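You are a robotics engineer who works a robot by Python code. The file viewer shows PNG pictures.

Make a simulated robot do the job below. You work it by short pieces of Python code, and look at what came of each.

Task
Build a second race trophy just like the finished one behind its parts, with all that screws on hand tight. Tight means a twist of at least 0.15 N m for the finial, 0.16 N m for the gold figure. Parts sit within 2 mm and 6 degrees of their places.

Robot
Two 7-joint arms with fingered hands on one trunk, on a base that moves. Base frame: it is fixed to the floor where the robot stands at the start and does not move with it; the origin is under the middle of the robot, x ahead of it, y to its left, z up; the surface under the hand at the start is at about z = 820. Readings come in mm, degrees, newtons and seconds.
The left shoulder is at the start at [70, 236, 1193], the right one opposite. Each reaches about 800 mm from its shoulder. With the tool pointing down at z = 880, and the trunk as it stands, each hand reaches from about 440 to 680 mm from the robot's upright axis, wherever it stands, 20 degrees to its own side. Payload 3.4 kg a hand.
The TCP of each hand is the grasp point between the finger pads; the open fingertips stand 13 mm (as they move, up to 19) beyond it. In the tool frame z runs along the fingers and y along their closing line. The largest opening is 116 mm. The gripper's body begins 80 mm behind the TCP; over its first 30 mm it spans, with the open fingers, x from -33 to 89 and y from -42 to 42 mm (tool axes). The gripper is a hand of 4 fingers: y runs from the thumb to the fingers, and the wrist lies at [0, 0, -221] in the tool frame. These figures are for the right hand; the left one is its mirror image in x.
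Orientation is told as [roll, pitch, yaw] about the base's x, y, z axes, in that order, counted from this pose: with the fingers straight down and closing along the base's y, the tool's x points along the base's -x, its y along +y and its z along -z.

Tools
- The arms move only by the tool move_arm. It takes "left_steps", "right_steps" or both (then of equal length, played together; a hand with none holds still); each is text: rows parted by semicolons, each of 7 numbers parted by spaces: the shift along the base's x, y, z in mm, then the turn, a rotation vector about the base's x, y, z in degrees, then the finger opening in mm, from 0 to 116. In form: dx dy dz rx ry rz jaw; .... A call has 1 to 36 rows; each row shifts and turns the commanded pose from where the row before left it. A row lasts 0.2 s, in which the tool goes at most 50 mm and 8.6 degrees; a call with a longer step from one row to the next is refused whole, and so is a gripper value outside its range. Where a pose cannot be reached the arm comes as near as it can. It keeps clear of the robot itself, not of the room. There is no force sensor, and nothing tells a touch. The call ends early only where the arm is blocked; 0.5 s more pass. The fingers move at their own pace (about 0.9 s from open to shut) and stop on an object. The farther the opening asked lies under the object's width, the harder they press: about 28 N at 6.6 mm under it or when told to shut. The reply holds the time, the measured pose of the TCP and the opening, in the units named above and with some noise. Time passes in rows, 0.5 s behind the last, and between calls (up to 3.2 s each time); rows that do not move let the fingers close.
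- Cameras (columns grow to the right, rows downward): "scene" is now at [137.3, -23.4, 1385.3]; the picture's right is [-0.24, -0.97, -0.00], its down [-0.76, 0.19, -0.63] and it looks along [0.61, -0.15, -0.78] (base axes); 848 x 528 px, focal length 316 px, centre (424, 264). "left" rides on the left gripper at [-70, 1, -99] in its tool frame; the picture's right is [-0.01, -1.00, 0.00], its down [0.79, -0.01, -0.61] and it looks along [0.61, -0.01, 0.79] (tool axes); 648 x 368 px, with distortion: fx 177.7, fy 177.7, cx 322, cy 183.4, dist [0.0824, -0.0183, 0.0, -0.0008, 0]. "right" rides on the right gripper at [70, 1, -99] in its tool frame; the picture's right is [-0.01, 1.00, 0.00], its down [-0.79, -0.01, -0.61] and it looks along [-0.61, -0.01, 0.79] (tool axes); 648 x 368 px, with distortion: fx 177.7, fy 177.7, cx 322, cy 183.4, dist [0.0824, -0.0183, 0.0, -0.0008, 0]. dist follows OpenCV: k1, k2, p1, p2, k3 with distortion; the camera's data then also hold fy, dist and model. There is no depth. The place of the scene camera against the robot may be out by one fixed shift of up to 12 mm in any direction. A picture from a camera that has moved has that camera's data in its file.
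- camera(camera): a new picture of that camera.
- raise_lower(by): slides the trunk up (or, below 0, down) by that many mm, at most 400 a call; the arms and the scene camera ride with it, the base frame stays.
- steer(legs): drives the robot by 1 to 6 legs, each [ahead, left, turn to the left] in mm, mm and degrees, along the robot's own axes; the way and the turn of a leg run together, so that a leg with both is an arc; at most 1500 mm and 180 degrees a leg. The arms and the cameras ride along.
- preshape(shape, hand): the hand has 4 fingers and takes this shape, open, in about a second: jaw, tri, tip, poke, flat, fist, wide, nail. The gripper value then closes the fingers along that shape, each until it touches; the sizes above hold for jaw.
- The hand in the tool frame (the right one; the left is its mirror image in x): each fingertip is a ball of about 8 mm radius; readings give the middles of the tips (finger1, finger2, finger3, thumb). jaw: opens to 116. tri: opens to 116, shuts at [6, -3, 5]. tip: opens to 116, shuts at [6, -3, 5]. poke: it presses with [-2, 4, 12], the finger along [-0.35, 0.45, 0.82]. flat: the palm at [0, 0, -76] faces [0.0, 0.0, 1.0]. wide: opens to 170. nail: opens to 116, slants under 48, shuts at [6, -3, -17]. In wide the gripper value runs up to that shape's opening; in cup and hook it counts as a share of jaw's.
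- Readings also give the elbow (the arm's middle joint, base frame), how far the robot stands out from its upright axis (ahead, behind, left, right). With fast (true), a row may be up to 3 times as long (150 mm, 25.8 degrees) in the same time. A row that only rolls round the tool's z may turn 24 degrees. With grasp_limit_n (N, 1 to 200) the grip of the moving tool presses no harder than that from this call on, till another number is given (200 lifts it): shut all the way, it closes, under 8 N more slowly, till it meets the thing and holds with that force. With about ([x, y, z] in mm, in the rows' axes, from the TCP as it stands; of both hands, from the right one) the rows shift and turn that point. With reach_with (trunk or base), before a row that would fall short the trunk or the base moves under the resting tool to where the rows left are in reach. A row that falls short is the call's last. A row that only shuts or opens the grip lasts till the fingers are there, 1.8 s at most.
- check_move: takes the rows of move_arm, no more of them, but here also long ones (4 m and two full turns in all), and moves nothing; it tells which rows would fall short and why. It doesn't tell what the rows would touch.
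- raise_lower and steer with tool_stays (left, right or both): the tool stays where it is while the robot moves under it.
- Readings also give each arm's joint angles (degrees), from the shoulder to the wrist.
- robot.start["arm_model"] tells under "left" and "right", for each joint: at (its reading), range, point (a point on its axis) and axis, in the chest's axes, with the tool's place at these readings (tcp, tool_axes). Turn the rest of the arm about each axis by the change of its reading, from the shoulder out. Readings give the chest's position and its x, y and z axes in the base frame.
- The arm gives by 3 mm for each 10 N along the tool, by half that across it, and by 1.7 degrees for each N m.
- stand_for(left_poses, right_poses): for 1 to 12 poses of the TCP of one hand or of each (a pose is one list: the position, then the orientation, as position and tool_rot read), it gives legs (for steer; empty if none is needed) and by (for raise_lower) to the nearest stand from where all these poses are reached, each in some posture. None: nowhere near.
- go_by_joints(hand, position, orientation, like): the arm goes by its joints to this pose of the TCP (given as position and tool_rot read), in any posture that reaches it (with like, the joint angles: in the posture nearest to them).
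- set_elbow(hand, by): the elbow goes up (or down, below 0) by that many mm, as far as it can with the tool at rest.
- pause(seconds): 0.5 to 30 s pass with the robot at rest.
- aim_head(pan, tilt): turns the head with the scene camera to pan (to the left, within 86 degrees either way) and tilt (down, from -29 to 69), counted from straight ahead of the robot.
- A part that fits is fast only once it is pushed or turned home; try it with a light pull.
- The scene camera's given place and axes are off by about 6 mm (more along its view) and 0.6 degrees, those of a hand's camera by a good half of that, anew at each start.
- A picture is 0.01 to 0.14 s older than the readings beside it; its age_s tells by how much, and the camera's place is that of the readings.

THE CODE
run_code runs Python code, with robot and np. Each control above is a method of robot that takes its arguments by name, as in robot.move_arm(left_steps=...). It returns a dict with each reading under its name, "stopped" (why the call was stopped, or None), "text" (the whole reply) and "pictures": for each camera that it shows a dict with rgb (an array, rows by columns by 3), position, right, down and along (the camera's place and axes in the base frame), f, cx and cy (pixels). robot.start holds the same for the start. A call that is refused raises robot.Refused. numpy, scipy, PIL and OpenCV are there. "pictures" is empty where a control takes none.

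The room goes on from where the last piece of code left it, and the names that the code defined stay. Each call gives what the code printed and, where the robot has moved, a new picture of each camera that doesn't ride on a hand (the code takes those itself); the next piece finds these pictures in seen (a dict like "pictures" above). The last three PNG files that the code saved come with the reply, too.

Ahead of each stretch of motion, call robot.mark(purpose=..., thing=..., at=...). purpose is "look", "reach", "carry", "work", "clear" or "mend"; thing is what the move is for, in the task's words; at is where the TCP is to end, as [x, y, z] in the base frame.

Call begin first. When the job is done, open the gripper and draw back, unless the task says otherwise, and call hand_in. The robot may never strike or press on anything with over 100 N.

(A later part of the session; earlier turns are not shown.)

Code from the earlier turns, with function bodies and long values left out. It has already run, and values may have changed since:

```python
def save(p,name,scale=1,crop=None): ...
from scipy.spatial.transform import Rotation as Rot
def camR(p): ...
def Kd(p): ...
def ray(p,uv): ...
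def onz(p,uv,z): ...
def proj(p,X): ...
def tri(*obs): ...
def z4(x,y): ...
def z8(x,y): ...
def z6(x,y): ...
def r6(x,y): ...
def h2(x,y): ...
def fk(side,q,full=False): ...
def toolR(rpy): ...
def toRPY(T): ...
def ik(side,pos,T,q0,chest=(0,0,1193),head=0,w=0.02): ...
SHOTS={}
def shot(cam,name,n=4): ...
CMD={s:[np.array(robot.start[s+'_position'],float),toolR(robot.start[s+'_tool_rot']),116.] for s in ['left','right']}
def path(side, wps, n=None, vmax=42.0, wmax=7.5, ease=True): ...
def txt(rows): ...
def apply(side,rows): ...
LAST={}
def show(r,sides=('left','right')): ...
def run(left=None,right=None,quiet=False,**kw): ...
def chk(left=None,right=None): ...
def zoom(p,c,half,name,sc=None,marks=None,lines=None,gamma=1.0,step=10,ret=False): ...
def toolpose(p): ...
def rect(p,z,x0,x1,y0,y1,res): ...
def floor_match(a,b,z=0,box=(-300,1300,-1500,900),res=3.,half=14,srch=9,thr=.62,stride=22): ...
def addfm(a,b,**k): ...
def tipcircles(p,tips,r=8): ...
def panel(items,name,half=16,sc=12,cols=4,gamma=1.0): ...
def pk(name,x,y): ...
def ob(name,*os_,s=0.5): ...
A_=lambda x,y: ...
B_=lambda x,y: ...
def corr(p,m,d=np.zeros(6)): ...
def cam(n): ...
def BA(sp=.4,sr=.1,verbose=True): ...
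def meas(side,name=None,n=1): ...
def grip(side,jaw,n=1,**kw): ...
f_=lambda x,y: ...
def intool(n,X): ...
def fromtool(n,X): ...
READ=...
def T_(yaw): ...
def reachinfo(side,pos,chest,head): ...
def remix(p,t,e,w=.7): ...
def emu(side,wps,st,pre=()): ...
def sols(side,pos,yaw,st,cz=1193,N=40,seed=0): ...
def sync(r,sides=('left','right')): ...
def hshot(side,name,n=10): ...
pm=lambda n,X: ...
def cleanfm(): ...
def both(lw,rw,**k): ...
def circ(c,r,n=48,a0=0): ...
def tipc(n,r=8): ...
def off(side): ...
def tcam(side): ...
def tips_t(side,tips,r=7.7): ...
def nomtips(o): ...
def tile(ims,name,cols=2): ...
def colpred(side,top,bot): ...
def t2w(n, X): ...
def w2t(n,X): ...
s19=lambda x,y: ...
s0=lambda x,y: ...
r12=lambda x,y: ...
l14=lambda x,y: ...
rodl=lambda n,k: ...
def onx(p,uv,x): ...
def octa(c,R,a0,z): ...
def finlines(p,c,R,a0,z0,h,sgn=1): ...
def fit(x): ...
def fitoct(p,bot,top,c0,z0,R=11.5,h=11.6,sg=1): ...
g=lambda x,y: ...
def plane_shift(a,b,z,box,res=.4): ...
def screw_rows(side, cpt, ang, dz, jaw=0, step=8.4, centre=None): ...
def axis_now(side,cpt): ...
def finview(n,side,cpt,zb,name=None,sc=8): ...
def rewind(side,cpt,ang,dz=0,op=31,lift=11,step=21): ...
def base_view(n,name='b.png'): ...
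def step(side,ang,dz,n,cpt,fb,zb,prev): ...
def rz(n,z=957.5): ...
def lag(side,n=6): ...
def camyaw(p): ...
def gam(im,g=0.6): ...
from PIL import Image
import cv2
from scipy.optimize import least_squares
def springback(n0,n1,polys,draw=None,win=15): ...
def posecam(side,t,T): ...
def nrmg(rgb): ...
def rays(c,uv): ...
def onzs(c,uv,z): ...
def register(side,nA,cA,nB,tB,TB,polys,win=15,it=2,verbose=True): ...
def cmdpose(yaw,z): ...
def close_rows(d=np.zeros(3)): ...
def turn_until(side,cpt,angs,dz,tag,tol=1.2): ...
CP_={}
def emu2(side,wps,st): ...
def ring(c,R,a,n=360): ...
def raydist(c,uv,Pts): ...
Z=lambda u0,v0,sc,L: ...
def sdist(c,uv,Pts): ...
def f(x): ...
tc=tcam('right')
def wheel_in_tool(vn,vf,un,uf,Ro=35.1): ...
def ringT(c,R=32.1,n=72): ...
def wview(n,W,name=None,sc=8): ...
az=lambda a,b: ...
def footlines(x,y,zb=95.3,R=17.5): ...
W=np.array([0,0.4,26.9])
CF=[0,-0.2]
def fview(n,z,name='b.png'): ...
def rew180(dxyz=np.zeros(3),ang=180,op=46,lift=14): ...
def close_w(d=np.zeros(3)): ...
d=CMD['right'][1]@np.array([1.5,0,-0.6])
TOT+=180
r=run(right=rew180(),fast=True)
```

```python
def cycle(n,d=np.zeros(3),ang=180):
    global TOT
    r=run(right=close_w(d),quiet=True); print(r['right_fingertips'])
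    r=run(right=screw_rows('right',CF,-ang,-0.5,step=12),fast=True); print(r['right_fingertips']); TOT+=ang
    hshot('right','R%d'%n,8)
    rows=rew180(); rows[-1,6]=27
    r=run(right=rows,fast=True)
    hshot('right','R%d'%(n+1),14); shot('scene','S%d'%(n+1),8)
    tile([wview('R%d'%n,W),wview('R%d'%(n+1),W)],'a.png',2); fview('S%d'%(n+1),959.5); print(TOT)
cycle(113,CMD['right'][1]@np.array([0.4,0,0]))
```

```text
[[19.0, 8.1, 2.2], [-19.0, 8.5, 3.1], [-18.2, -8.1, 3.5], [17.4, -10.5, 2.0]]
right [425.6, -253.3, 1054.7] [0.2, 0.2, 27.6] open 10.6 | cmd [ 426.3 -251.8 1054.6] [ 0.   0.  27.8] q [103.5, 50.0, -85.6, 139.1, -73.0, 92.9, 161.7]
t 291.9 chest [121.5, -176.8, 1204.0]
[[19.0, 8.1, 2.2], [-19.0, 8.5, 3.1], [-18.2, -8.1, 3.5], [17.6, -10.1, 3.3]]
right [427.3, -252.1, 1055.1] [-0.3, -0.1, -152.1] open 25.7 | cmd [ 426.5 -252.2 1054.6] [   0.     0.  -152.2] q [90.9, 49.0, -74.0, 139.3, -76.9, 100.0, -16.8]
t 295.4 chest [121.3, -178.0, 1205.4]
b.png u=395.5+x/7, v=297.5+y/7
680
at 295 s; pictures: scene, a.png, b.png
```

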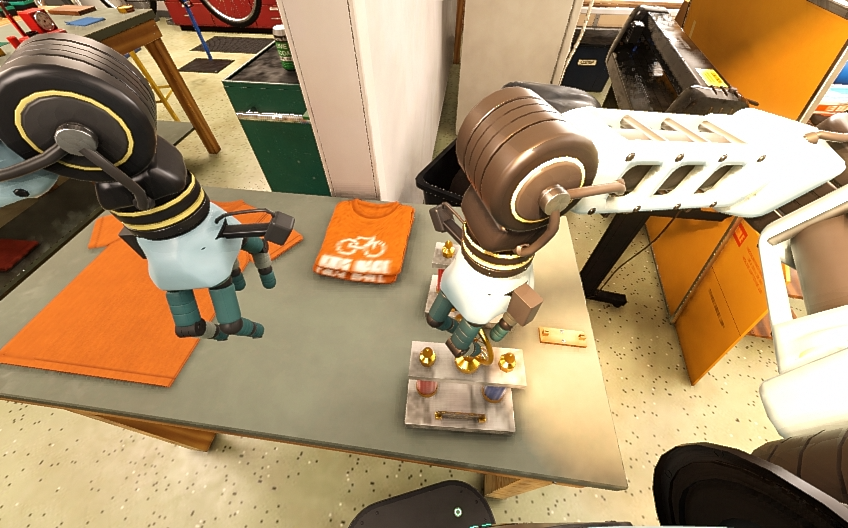

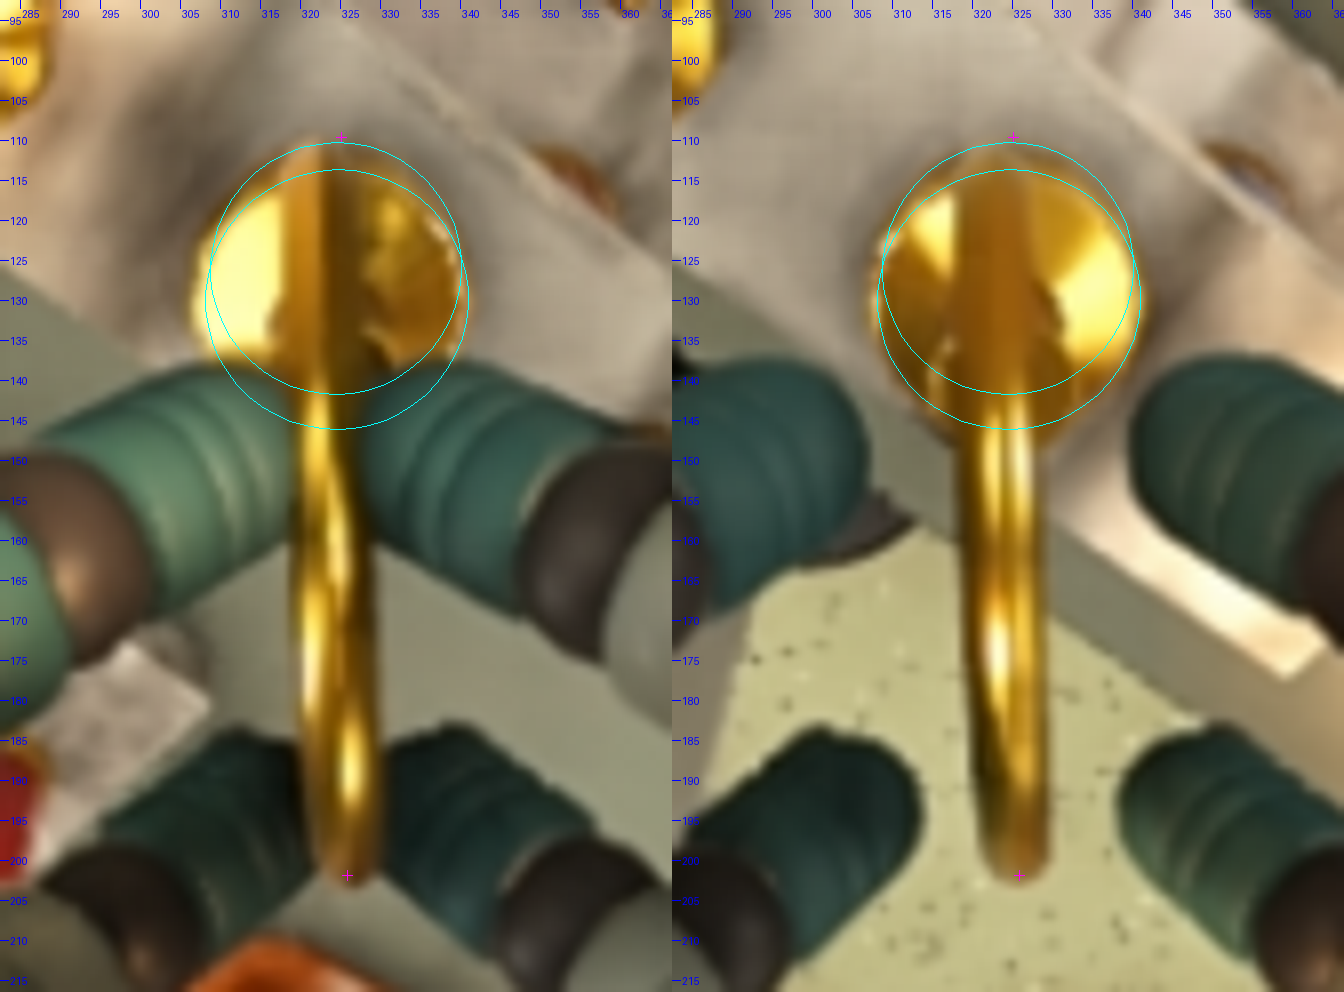

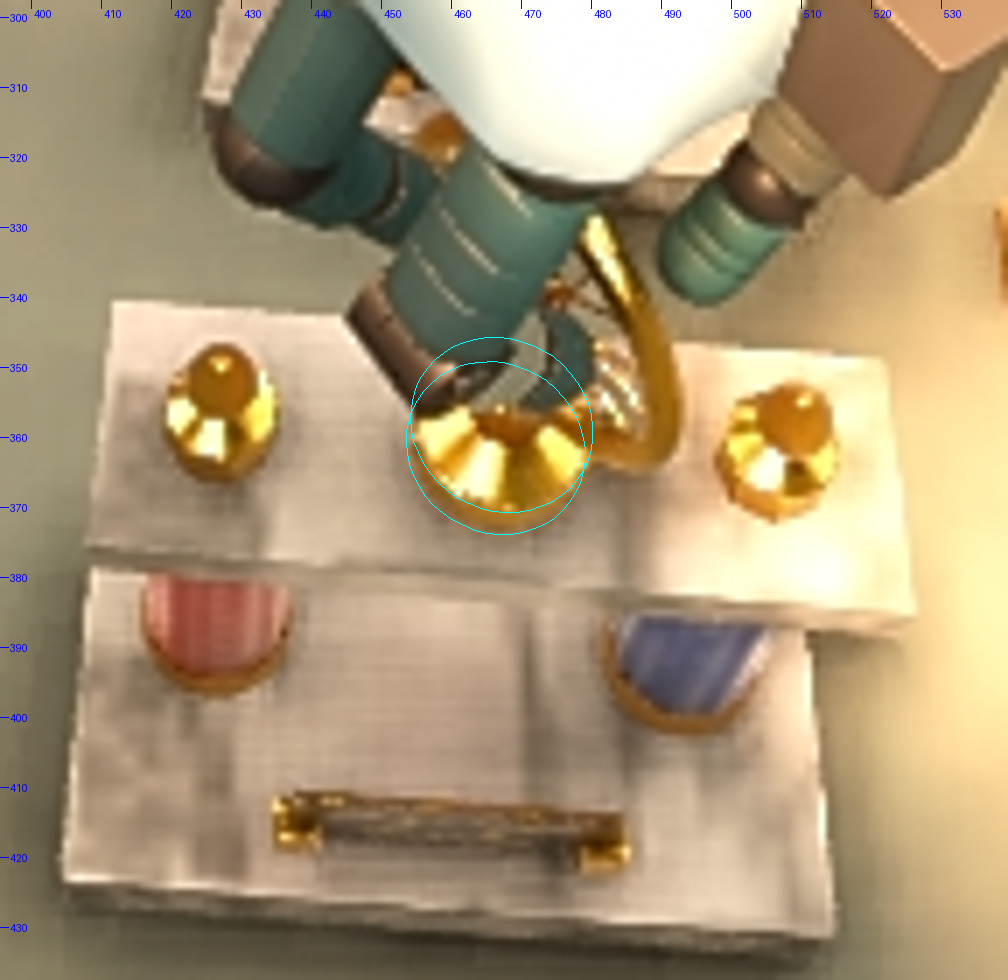

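```python
from scipy.ndimage import map_coordinates
def edge_v(n,u,v0,sgn,ch=None):
    im=SHOTS[n]['rgb'].astype(float); g=(im[...,0]-im[...,2])/(im.sum(2)+30) if ch is None else im[...,ch]
    vs=np.arange(v0-4,v0+4,0.05); pr=np.mean([map_coordinates(g,[vs,np.full_like(vs,u+du)],order=3) for du in(-1,0,1)],0)
    a,b=pr[:15].mean(),pr[-15:].mean(); return vs[np.argmin(np.abs(pr-(a+b)/2))]
ends={'R110':((323,107),(326.5,201)),'R112':((322,108),(327,201.3)),'R114':((322.5,110),(325.5,203)),'R102':((325.3,110.3),(325.3,202.2)),'R101':((325,95.3),(324.9,175.4))}
WT={}
for n,(a,b) in ends.items():
    vn,vf=edge_v(n,*a,1),edge_v(n,*b,-1); WT[n]=wheel_in_tool(vn,vf,a[0],b[0]); print(n,round(vn,2),round(vf,2),WT[n].round(2),READ[n][0][2],round(READ[n][0][2]-WT[n][2],1))
pol2=[([(10,5),(90,10),(225,110),(200,180),(120,180),(10,110)],0),([(240,88),(266,36),(276,44),(255,102)],957.5),([(262,76),(293,76),(293,108),(262,108)],972),([(435,80),(465,78),(485,130),(460,135)],826),([(405,2),(470,2),(440,68),(425,60)],846),([(280,26),(295,26),(295,48),(275,48)],844),([(365,108),(382,108),(382,125),(365,125)],844)]
for n in ['R110','R114']:
    x=springback('R112',n,pol2); print(n,'wheel z rel. to R112',round(x[2]-WT[n][2]+WT['R112'][2],2))
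tile([zoom('R114',c,(14,14),None,sc=14,step=5,ret=True) for c in[(269,44),(246,96),(386,147),(360,176)]],'a.png',4)
```

```text
R110 108.15 200.05 [ 0.7 -0.1 28.3] 1053.7 1025.4
R112 109.35 200.3 [-0.3 -0.2 29. ] 1055.7 1026.7
R114 111.6 202.0 [-1.8 -0.7 28.7] 1055.1 1026.4
R102 111.3 201.45 [-1.8  0.3 29.3] 916.1 886.8
R101 96.3 174.4 [ 0.7  0.5 64.5] 949.0 884.5
n [80  3  7 10 12  4  5] shift [-0.93, -0.42, -0.04] turn [-0.163, -0.164, -0.273] sd [0.041, 0.035, 0.072, 0.006, 0.008, 0.007] rms 0.124
R110 wheel z rel. to R112 0.68
n [79  3  7 10 13  4  4] shift [1.86, -0.01, -0.26] turn [0.217, -0.132, -0.313] sd [0.04, 0.037, 0.067, 0.006, 0.008, 0.007] rms 0.121
R114 wheel z rel. to R112 0.06
at 295 s; pictures: a.png
```

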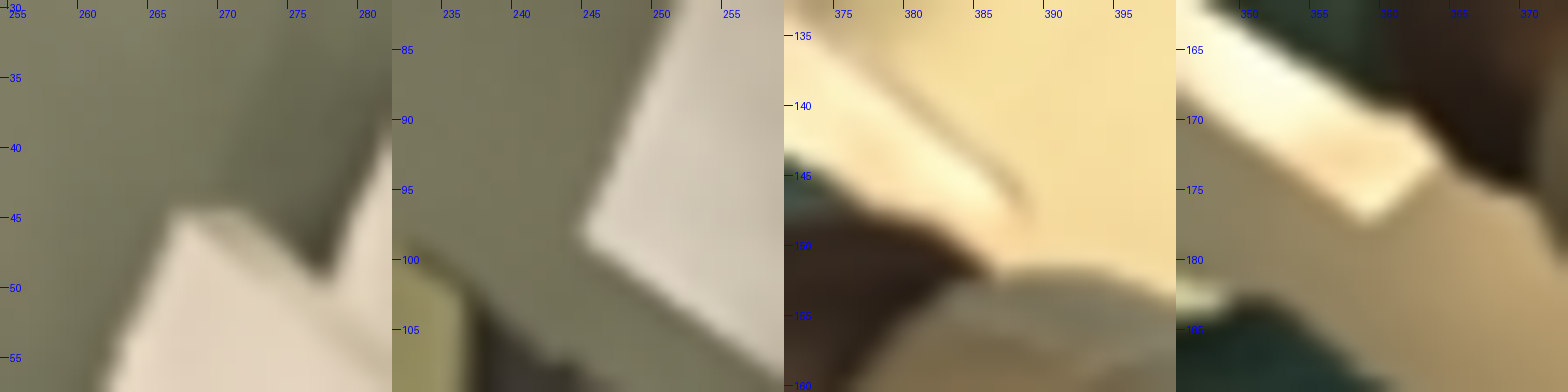

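```python
def base_angle(n,x0=None):
    # bearing of the base's front top edge, from the scene picture
    c=cam(n); g=cv2.cvtColor(SHOTS[n]['rgb'],cv2.COLOR_RGB2GRAY).astype(float)
    A,B=BE; pts=[]
    for f in np.linspace(0.06,0.94,30):
        u,v=proj(c,A+(B-A)*f)[0]; vs=np.arange(v-4,v+4,0.1); pr=np.mean([map_coordinates(g,[vs,np.full_like(vs,u+du)],order=3) for du in(-1,0,1)],0)
        gr=np.gradient(pr); pts.append(onz(c,(u,vs[np.argmin(gr)]),843.5))
    pts=np.array(pts); s=least_squares(lambda x:pts[:,0]-x[0]-x[1]*(pts[:,1]+245),[366,0.17],loss='soft_l1',f_scale=0.3)
    return 90-np.degrees(np.arctan(s.x[1])),s.x[0]
c=cam('S114'); BE=[onz(c,uv,843.5) for uv in Z(395.5,297.5,7,[(64,880),(833,938)])]
print([np.round(base_angle(k),2).tolist() for k in['S100','S104','S105','S108','S109','S110','S112','S114']])
def wheel_angle(n):
    im=SHOTS[n]['rgb'].astype(float); g=(im[...,0]-im[...,2])/(im.sum(2)+30); ys=[]
    for v in (166,172,178,184,190):
        us=np.arange(312,338); w=np.clip(g[v-2:v+3,312:338].mean(0)-0.22,0,0.1); u=(us*w).sum()/max(w.sum(),1e-6)
        o_,v_=ray(tc,(u,v)); ts=np.linspace(60,170,1000); Q=o_+ts[:,None]*v_; rr=np.hypot(Q[:,0],Q[:,2]-26.5); ys.append(Q[np.argmax(rr<33)])
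    ys=np.array(ys); return -np.degrees(np.polyfit(ys[:,0],ys[:,1],1)[0])
print([round(wheel_angle(k),1) for k in['R102','R104','R108','R109','R110','R111','R112','R113','R114']])
def fig_steps(angs,tag,dz=-0.9):
    global TOT
    names=[]; b0=base_angle(LASTS[0])[0]
    for i,a in enumerate(angs):
        r=run(right=screw_rows('right',CF,-a,dz*a/360,step=12 if a>40 else 6),fast=a>40,quiet=True); LAST.update({k:v for k,v in r.items() if k!='pictures'}); TOT+=a
        nm=tag+'abcdefg'[i]; hshot('right','R'+nm,8); shot('scene','S'+nm,6); names.append(nm); LASTS[0]='S'+nm; CP_['R'+nm]=[CMD['right'][0].copy(),CMD['right'][1].copy()]
        lg=(r['right_tool_rot'][2]-toRPY(CMD['right'][1])[2]+180)%360-180; t=np.array(r['right_fingertips']); b=base_angle('S'+nm)
        tw=np.degrees(((t[1,1]+t[2,1])-(t[0,1]+t[3,1]))/2/38)
        print(TOT,'yaw',r['right_tool_rot'][2],'lag %.2f'%lg,'tips twist %.1f'%tw,'wheel %.1f'%wheel_angle('R'+nm),'base',np.round(b,2),r['right_position'],t[:,1].tolist())
        if r.get('stopped') or lg>0.6 or abs(b[0]-b0)>0.6: print('resists'); return names,True
    return names,False
LASTS=['S114']
```

```text
[[81.2, 366.94], [81.15, 367.1], [81.29, 367.24], [81.16, 366.87], [81.23, 366.86], [81.15, 367.03], [81.16, 367.0], [81.18, 367.11]]
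[np.float64(-0.7), np.float64(1.3), np.float64(2.5), np.float64(1.3), np.float64(2.0), np.float64(1.3), np.float64(3.4), np.float64(0.5), np.float64(1.8)]
at 295 s; pictures: none, as the robot has not moved
```

```python
r=run(right=close_w(CMD['right'][1]@np.array([-0.4,-0.3,0])),quiet=True); print(r['right_fingertips'])
names,res=fig_steps([90,90],'115')
tile([wview('R'+k,W) for k in names],'a.png',2); fview('S'+names[-1],959)
```

```text
[[19.8, 7.5, 2.1], [-19.2, 9.0, 2.2], [-19.1, -8.5, 2.0], [18.0, -8.9, 2.6]]
770 yaw 117.8 lag 0.00 tips twist 2.0 wheel 0.8 base [ 81.2 367.1] [427.1, -253.7, 1054.5] [7.5, 8.8, -7.6, -8.9]
860 yaw 27.5 lag -0.30 tips twist 2.4 wheel -0.2 base [ 81.2 367.2] [426.2, -253.1, 1053.4] [7.5, 9.4, -7.6, -8.9]
b.png u=395.5+x/7, v=297.5+y/7
at 301 s; pictures: scene, a.png, b.png
```

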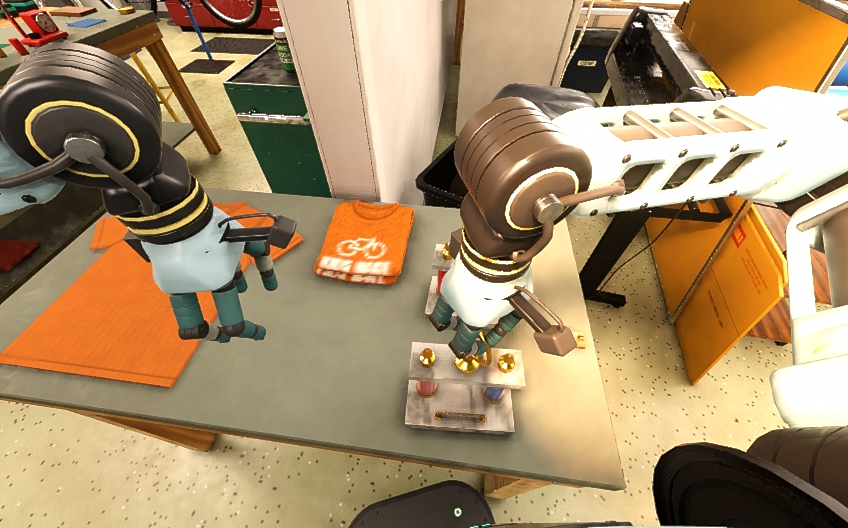

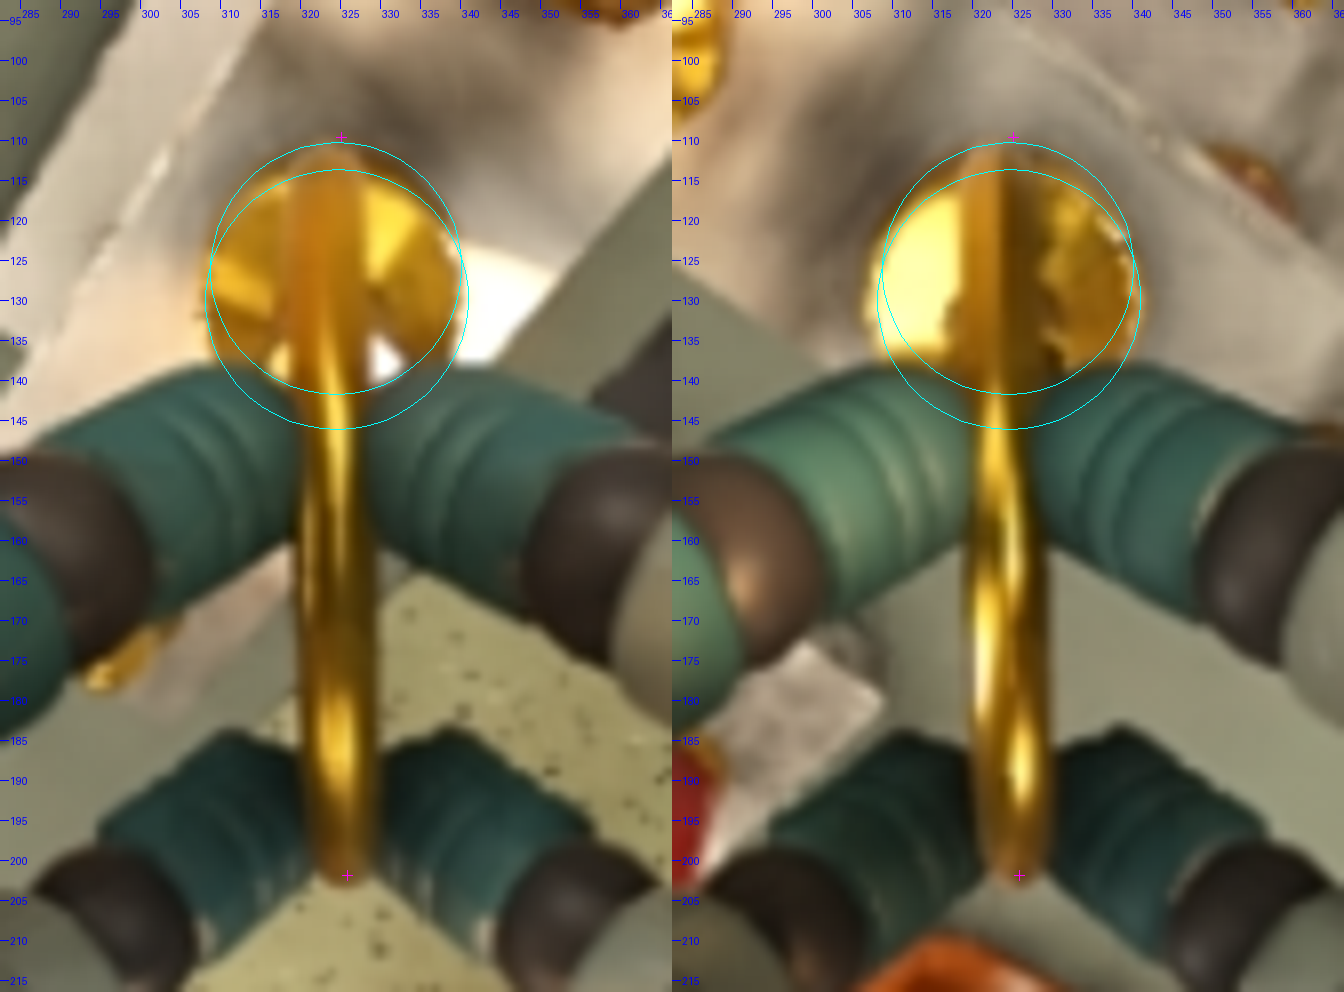

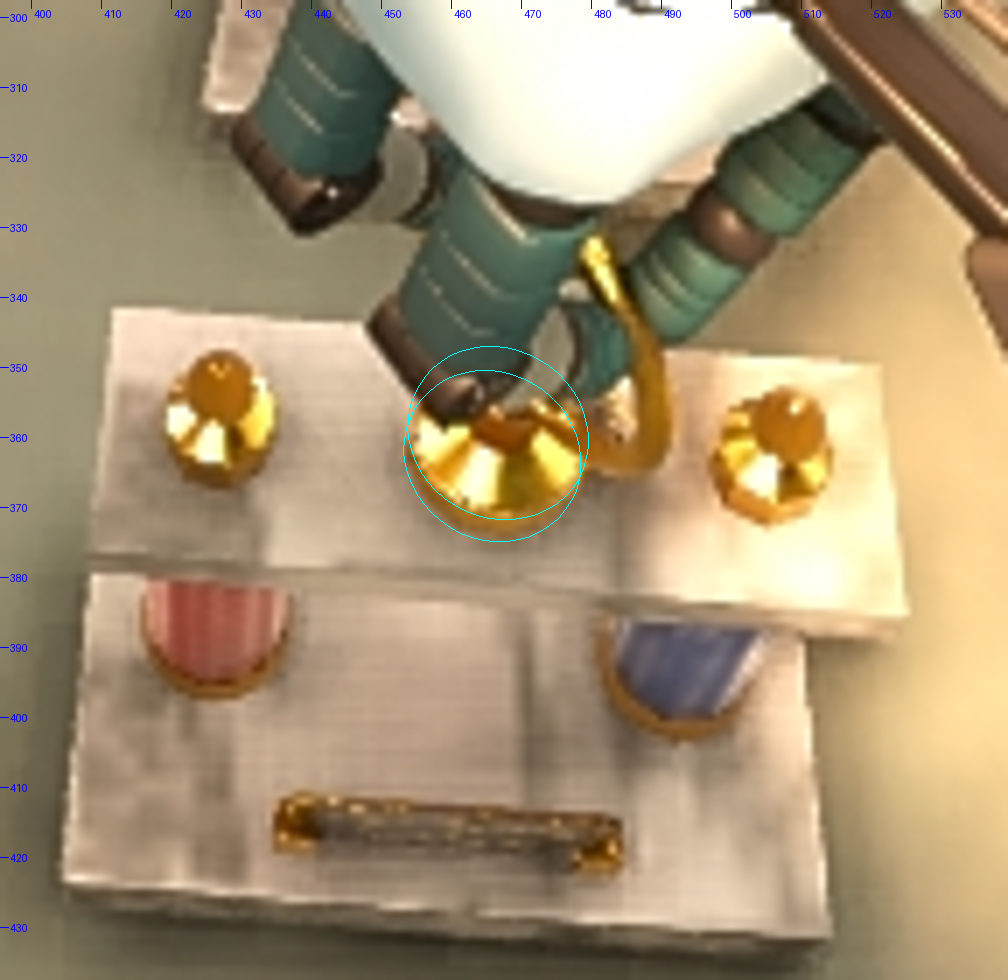

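```python
def next_stroke(n,angs=(68,55,57),d=(0,0,0)):
    rows=rew180(); rows[-1,6]=27
    r=run(right=rows,fast=True,quiet=True); LAST.update({k:v for k,v in r.items() if k!='pictures'}); hshot('right','R%d'%n,10)
    a,b=edge_v('R%d'%n,323,110,1),edge_v('R%d'%n,325.5,202,-1); w=wheel_in_tool(a,b,323,325.5); print('wheel in open hand',w.round(1),r['right_position'])
    if abs(w[0]+1.3)>3 or abs(w[2]-29)>3: print('look first'); wview('R%d'%n,W,'a.png'); return
    r=run(right=close_w(CMD['right'][1]@np.array(d)),quiet=True); print(r['right_fingertips'])
    names,res=fig_steps(angs,str(n+1))
    tile([wview(k,W,sc=5) for k in ['R%d'%n]+['R'+k for k in names]],'a.png',4); fview('S'+names[-1],958.5)
next_stroke(116)
```

```text
wheel in open hand [-1.3 -0.5 29.5] [427.4, -252.4, 1055.5]
[[18.9, 7.9, 3.2], [-18.8, 7.7, 1.8], [-18.7, -9.3, 2.9], [17.4, -8.8, 2.5]]
928 yaw 139.9 lag 0.10 tips twist 1.8 wheel -0.1 base [ 81.2 367.1] [426.9, -252.4, 1055.0] [7.9, 9.7, -8.2, -8.8]
983 yaw 84.9 lag 0.10 tips twist 1.8 wheel 7.1 base [ 81.2 367.2] [425.9, -253.4, 1055.1] [7.9, 9.7, -8.2, -8.8]
1040 yaw 28.0 lag 0.20 tips twist 3.0 wheel 1.2 base [ 81.1 367.2] [426.4, -253.0, 1055.3] [7.9, 9.7, -8.2, -10.4]
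b.png u=395.5+x/7, v=297.5+y/7
at 312 s; pictures: scene, a.png, b.png
```

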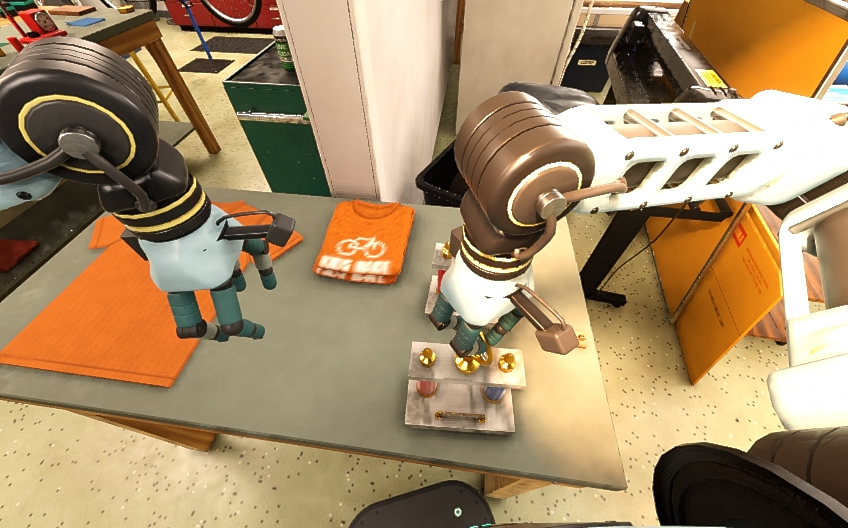

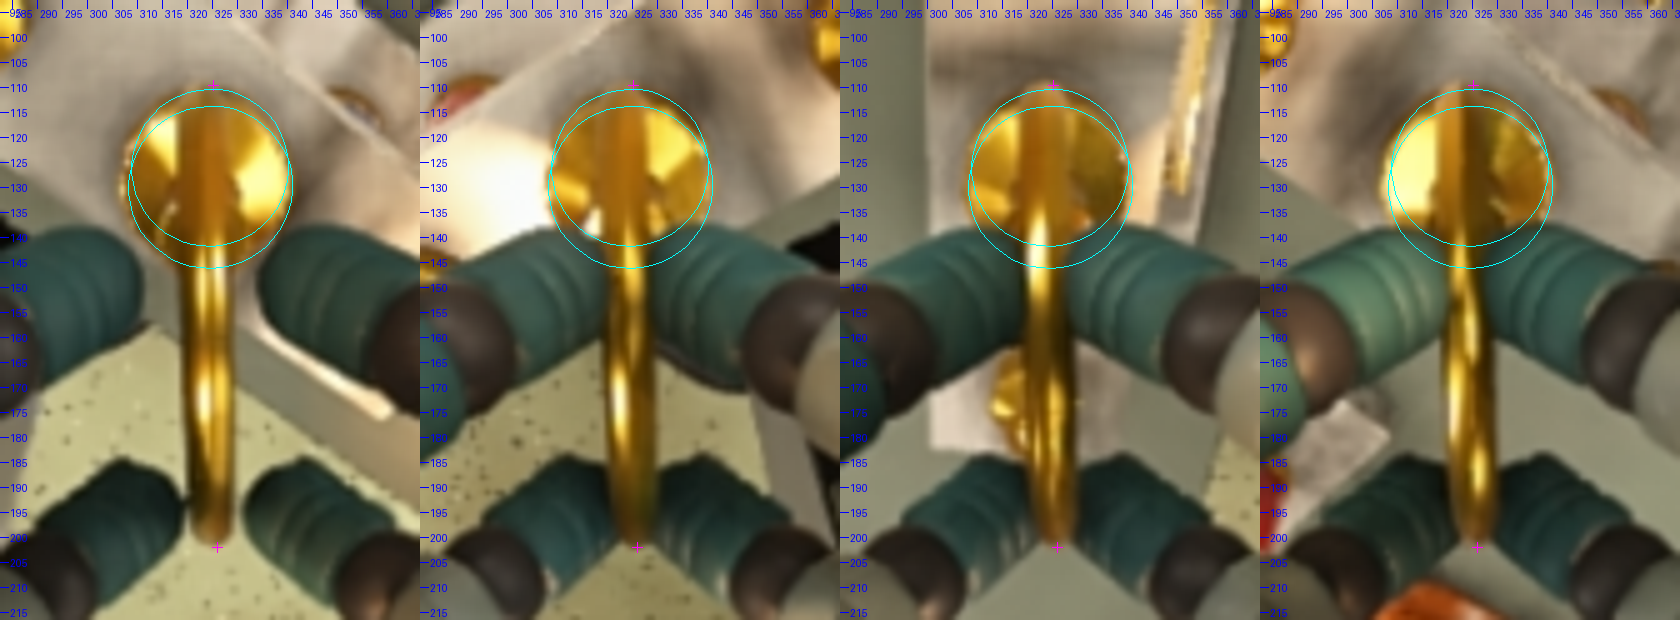

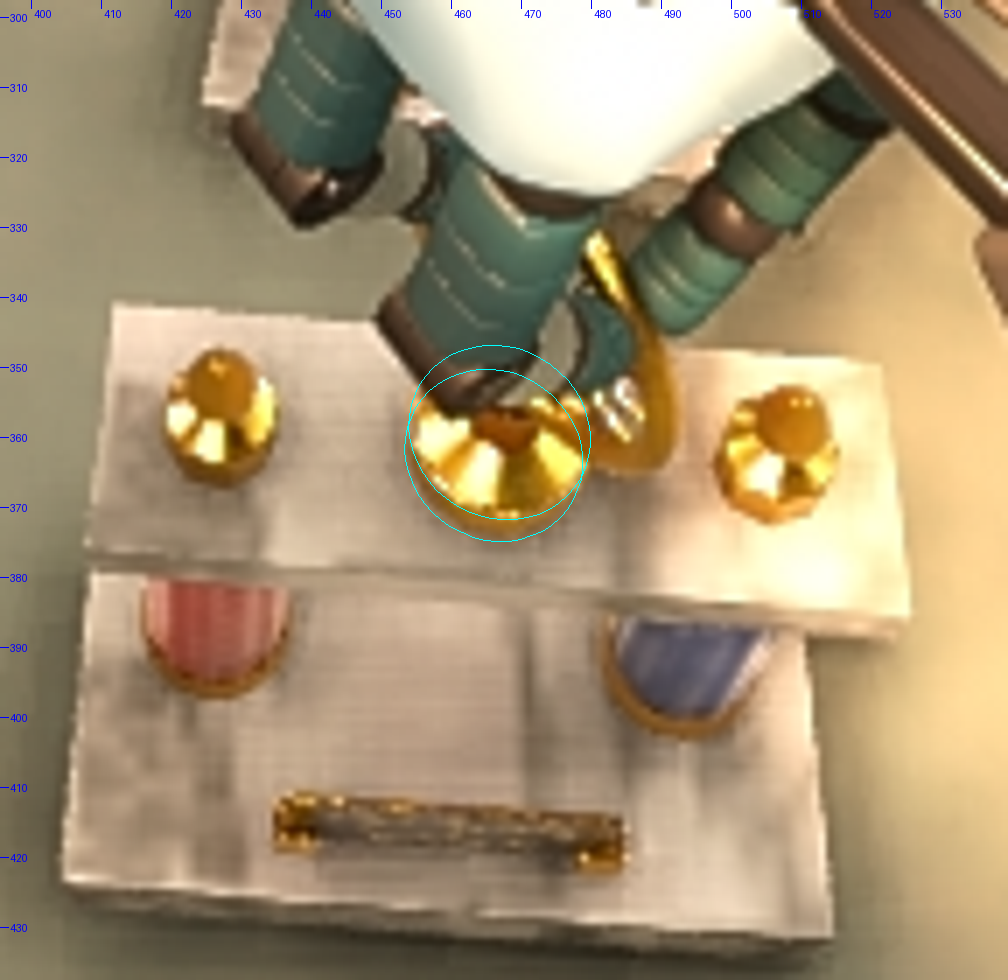

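```python
def far_end(n):
    im=SHOTS[n]['rgb'].astype(float); best=[]
    b=im[...,2]
    for u in np.arange(322,329.1,0.5):
        vs=np.arange(196,207,0.05); pr=map_coordinates(b,[vs,np.full_like(vs,u)],order=3); lo,hi=pr[:20].mean(),pr[-20:].mean()
        i=np.argmax(pr>(lo+hi)/2+0*lo); best.append(vs[i] if hi-lo>30 else 0)
    return np.sort(best)[-3:].mean()
res={}
for n in ['R110','R112','R114','R116']:
    x=springback('R112',n,pol2) if n!='R112' else np.zeros(6)
    # height of a wheel on the fixed axis whose far end lands on the measured row
    T0=toolR(READ['R112'][1]); Rm=Rot.from_rotvec(np.radians(x[3:])).as_matrix(); vf=far_end(n)
    def vfar(dz):
        c=T0@np.array([1.2,0,26.7])+[0,0,dz]; ct=(Rm@T0).T@(c-x[:3]); return proj(tc,ringT(ct,35.1,720))[:,1].max()
    dzs=np.linspace(-5,5,101); dz=dzs[np.argmin([abs(vfar(z)-vf) for z in dzs])]; print(n,'far end',round(vf,2),'wheel height',round(dz,2))
```

```text
n [80  3  7 10 12  4  5] shift [-0.93, -0.42, -0.04] turn [-0.163, -0.164, -0.273] sd [0.041, 0.035, 0.072, 0.006, 0.008, 0.007] rms 0.124
R110 far end 200.8 wheel height 0.8
R112 far end 200.98 wheel height 0.0
n [79  3  7 10 13  4  4] shift [1.86, -0.01, -0.26] turn [0.217, -0.132, -0.313] sd [0.04, 0.037, 0.067, 0.006, 0.008, 0.007] rms 0.121
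R114 far end 202.57 wheel height -0.3
n [80  3  7 10 12  4  5] shift [1.1, -0.44, -0.13] turn [-0.099, -0.341, -0.281] sd [0.043, 0.041, 0.078, 0.006, 0.009, 0.008] rms 0.139
R116 far end 201.37 wheel height -0.6
at 312 s; pictures: none, as the robot has not moved
```

```python
next_stroke(118,d=(0,0,0.5))
```

```text
wheel in open hand [-1.3 -0.5 30.6] [426.1, -252.6, 1054.6]
[[18.9, 6.7, 2.0], [-19.0, 7.9, 2.1], [-18.4, -8.6, 2.0], [19.5, -10.0, 1.6]]
1108 yaw 140.1 lag 0.30 tips twist 1.9 wheel 1.3 base [ 81.2 367.1] [426.0, -253.3, 1054.4] [6.7, 7.8, -8.6, -10.0]
1163 yaw 84.8 lag -0.00 tips twist 1.9 wheel 5.9 base [ 81.2 367.3] [426.9, -253.1, 1054.0] [6.7, 7.8, -8.6, -10.0]
1220 yaw 27.7 lag -0.10 tips twist 2.2 wheel 0.9 base [ 81.2 367.4] [426.4, -252.3, 1054.0] [6.7, 7.8, -8.6, -10.4]
b.png u=395.5+x/7, v=297.5+y/7
at 322 s; pictures: scene, a.png, b.png
```

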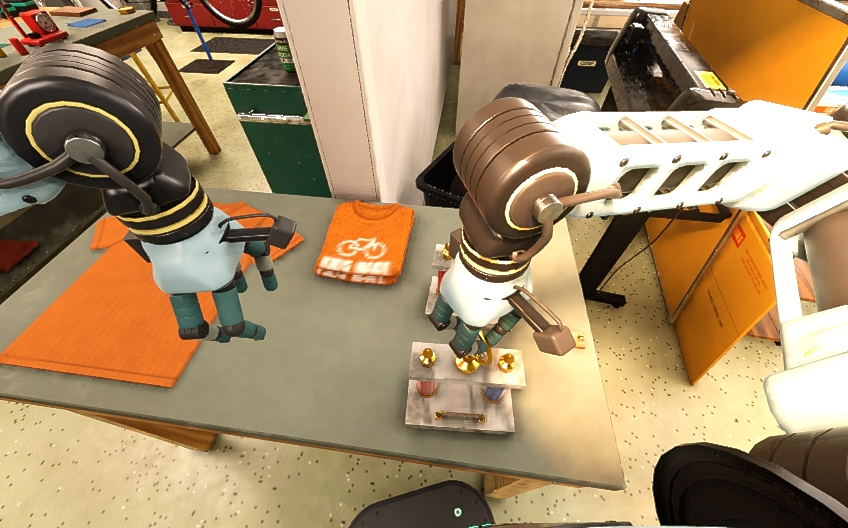

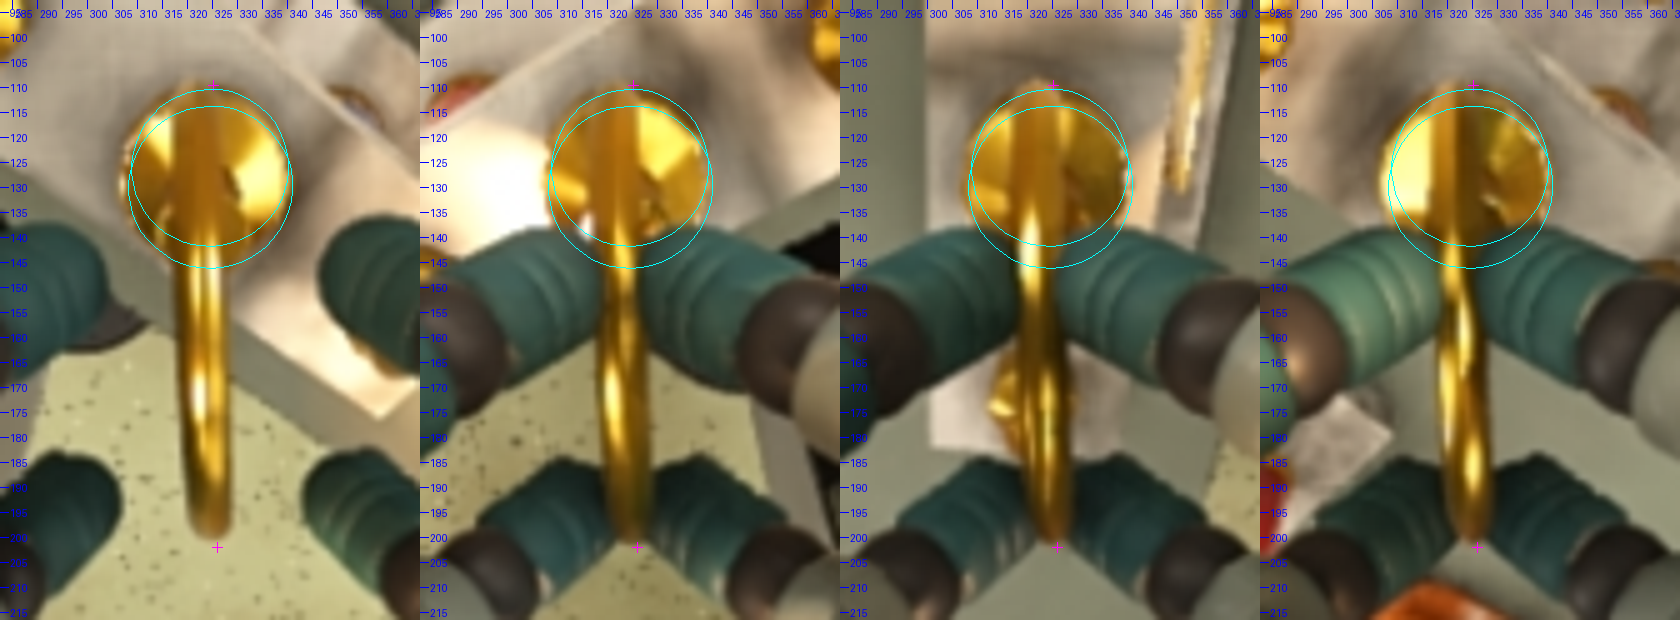

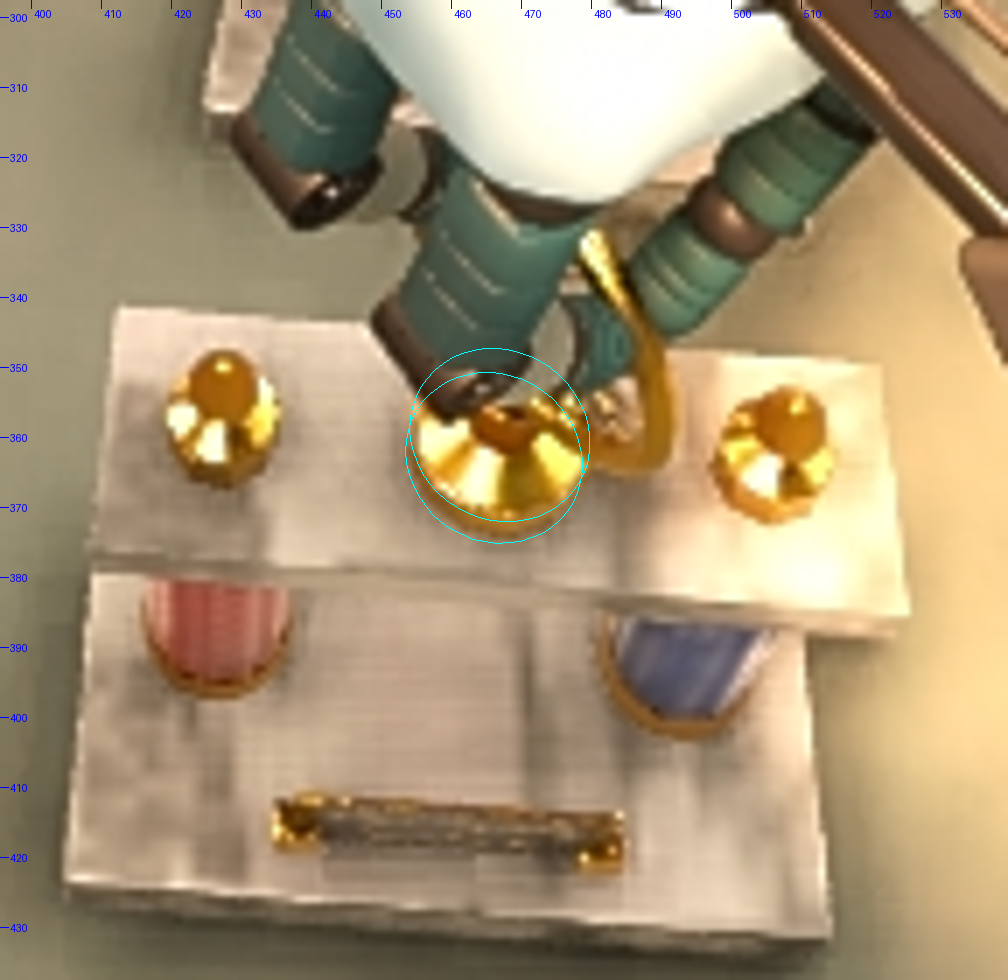

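```python
next_stroke(120,d=(0,-0.3,0.5))
```

```text
wheel in open hand [-1.1 -0.5 30.9] [426.6, -254.3, 1055.0]
[[18.2, 7.2, 1.2], [-19.1, 7.1, 1.7], [-18.8, -8.7, 1.6], [18.3, -10.0, 2.3]]
1288 yaw 139.8 lag 0.00 tips twist 0.9 wheel 1.0 base [ 81.1 367.3] [427.5, -253.6, 1054.0] [7.2, 7.1, -8.7, -10.0]
1343 yaw 84.6 lag -0.20 tips twist 0.9 wheel 5.2 base [ 81.1 367.5] [427.7, -253.4, 1053.7] [7.2, 7.1, -8.7, -10.0]
1400 yaw 27.6 lag -0.20 tips twist 0.9 wheel 0.9 base [ 80.3 368.6] [428.2, -252.1, 1054.3] [7.2, 7.1, -8.7, -10.0]
resists
b.png u=395.5+x/7, v=297.5+y/7
at 332 s; pictures: scene, a.png, b.png
```

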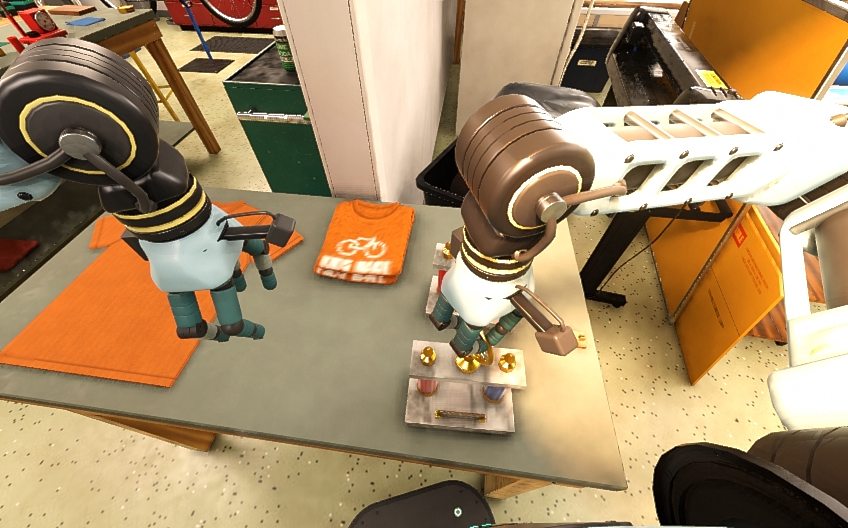

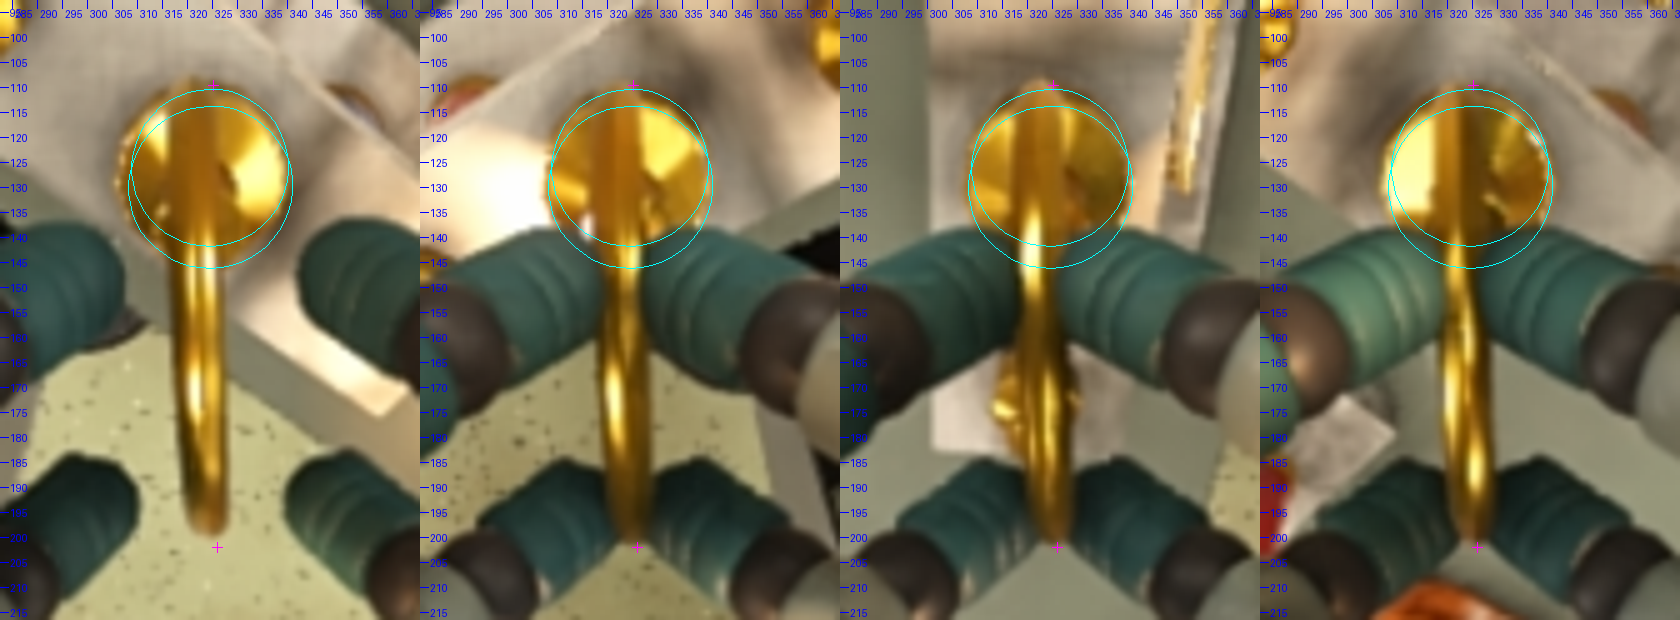

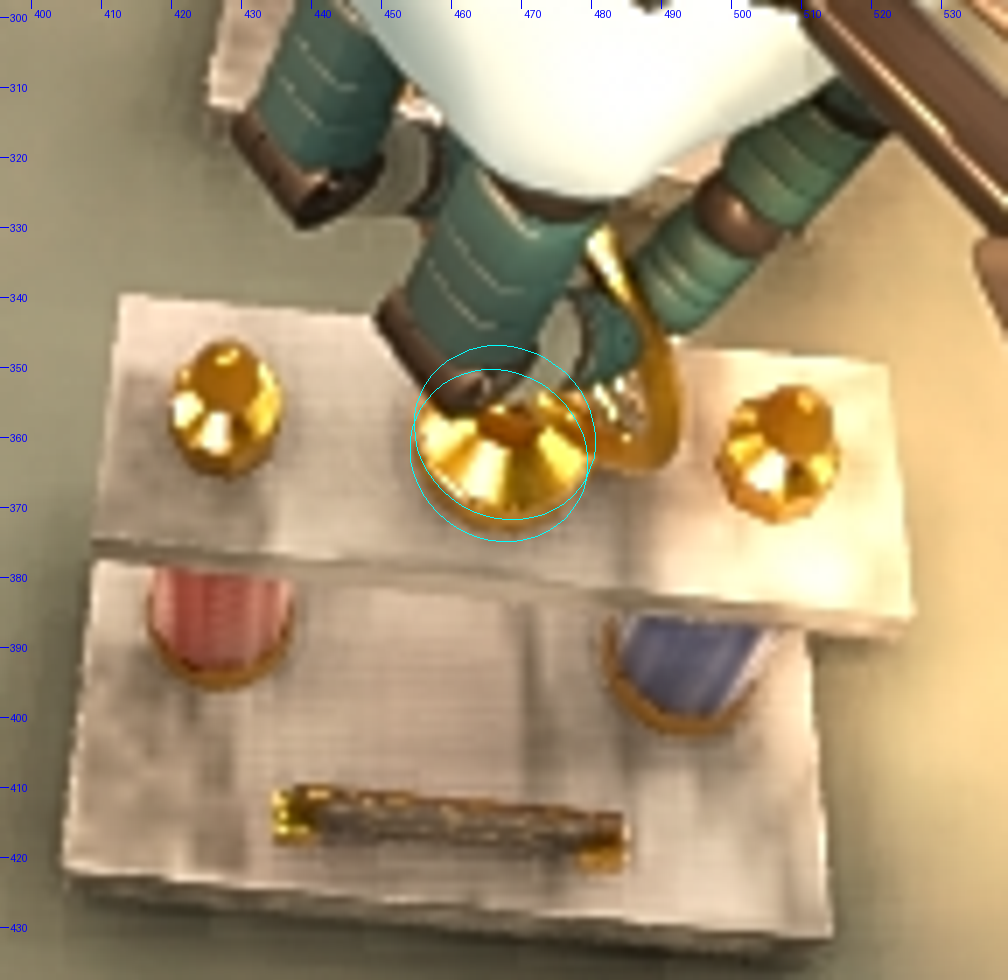

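```python
hshot('right','R122',14)
r=grip('right',30)
hshot('right','R123',14); shot('scene','S123',6)
Image.fromarray(SHOTS['R123']['rgb']).resize((648*2,368*2),Image.BICUBIC).save('c.png')
print(base_angle('S123'))
```

```text
right [427.8, -253.7, 1054.3] [-0.3, 0.0, 27.8] open 30.4 | cmd [ 425.7 -251.5 1051.8] [ 0.   0.  27.8] q [98.2, 50.1, -81.4, 139.6, -75.5, 95.7, 162.3]
t 333.4 chest [121.4, -176.2, 1207.9]
(np.float64(80.32794006521137), np.float64(368.56354589749344))
at 333 s; pictures: scene, c.png
```

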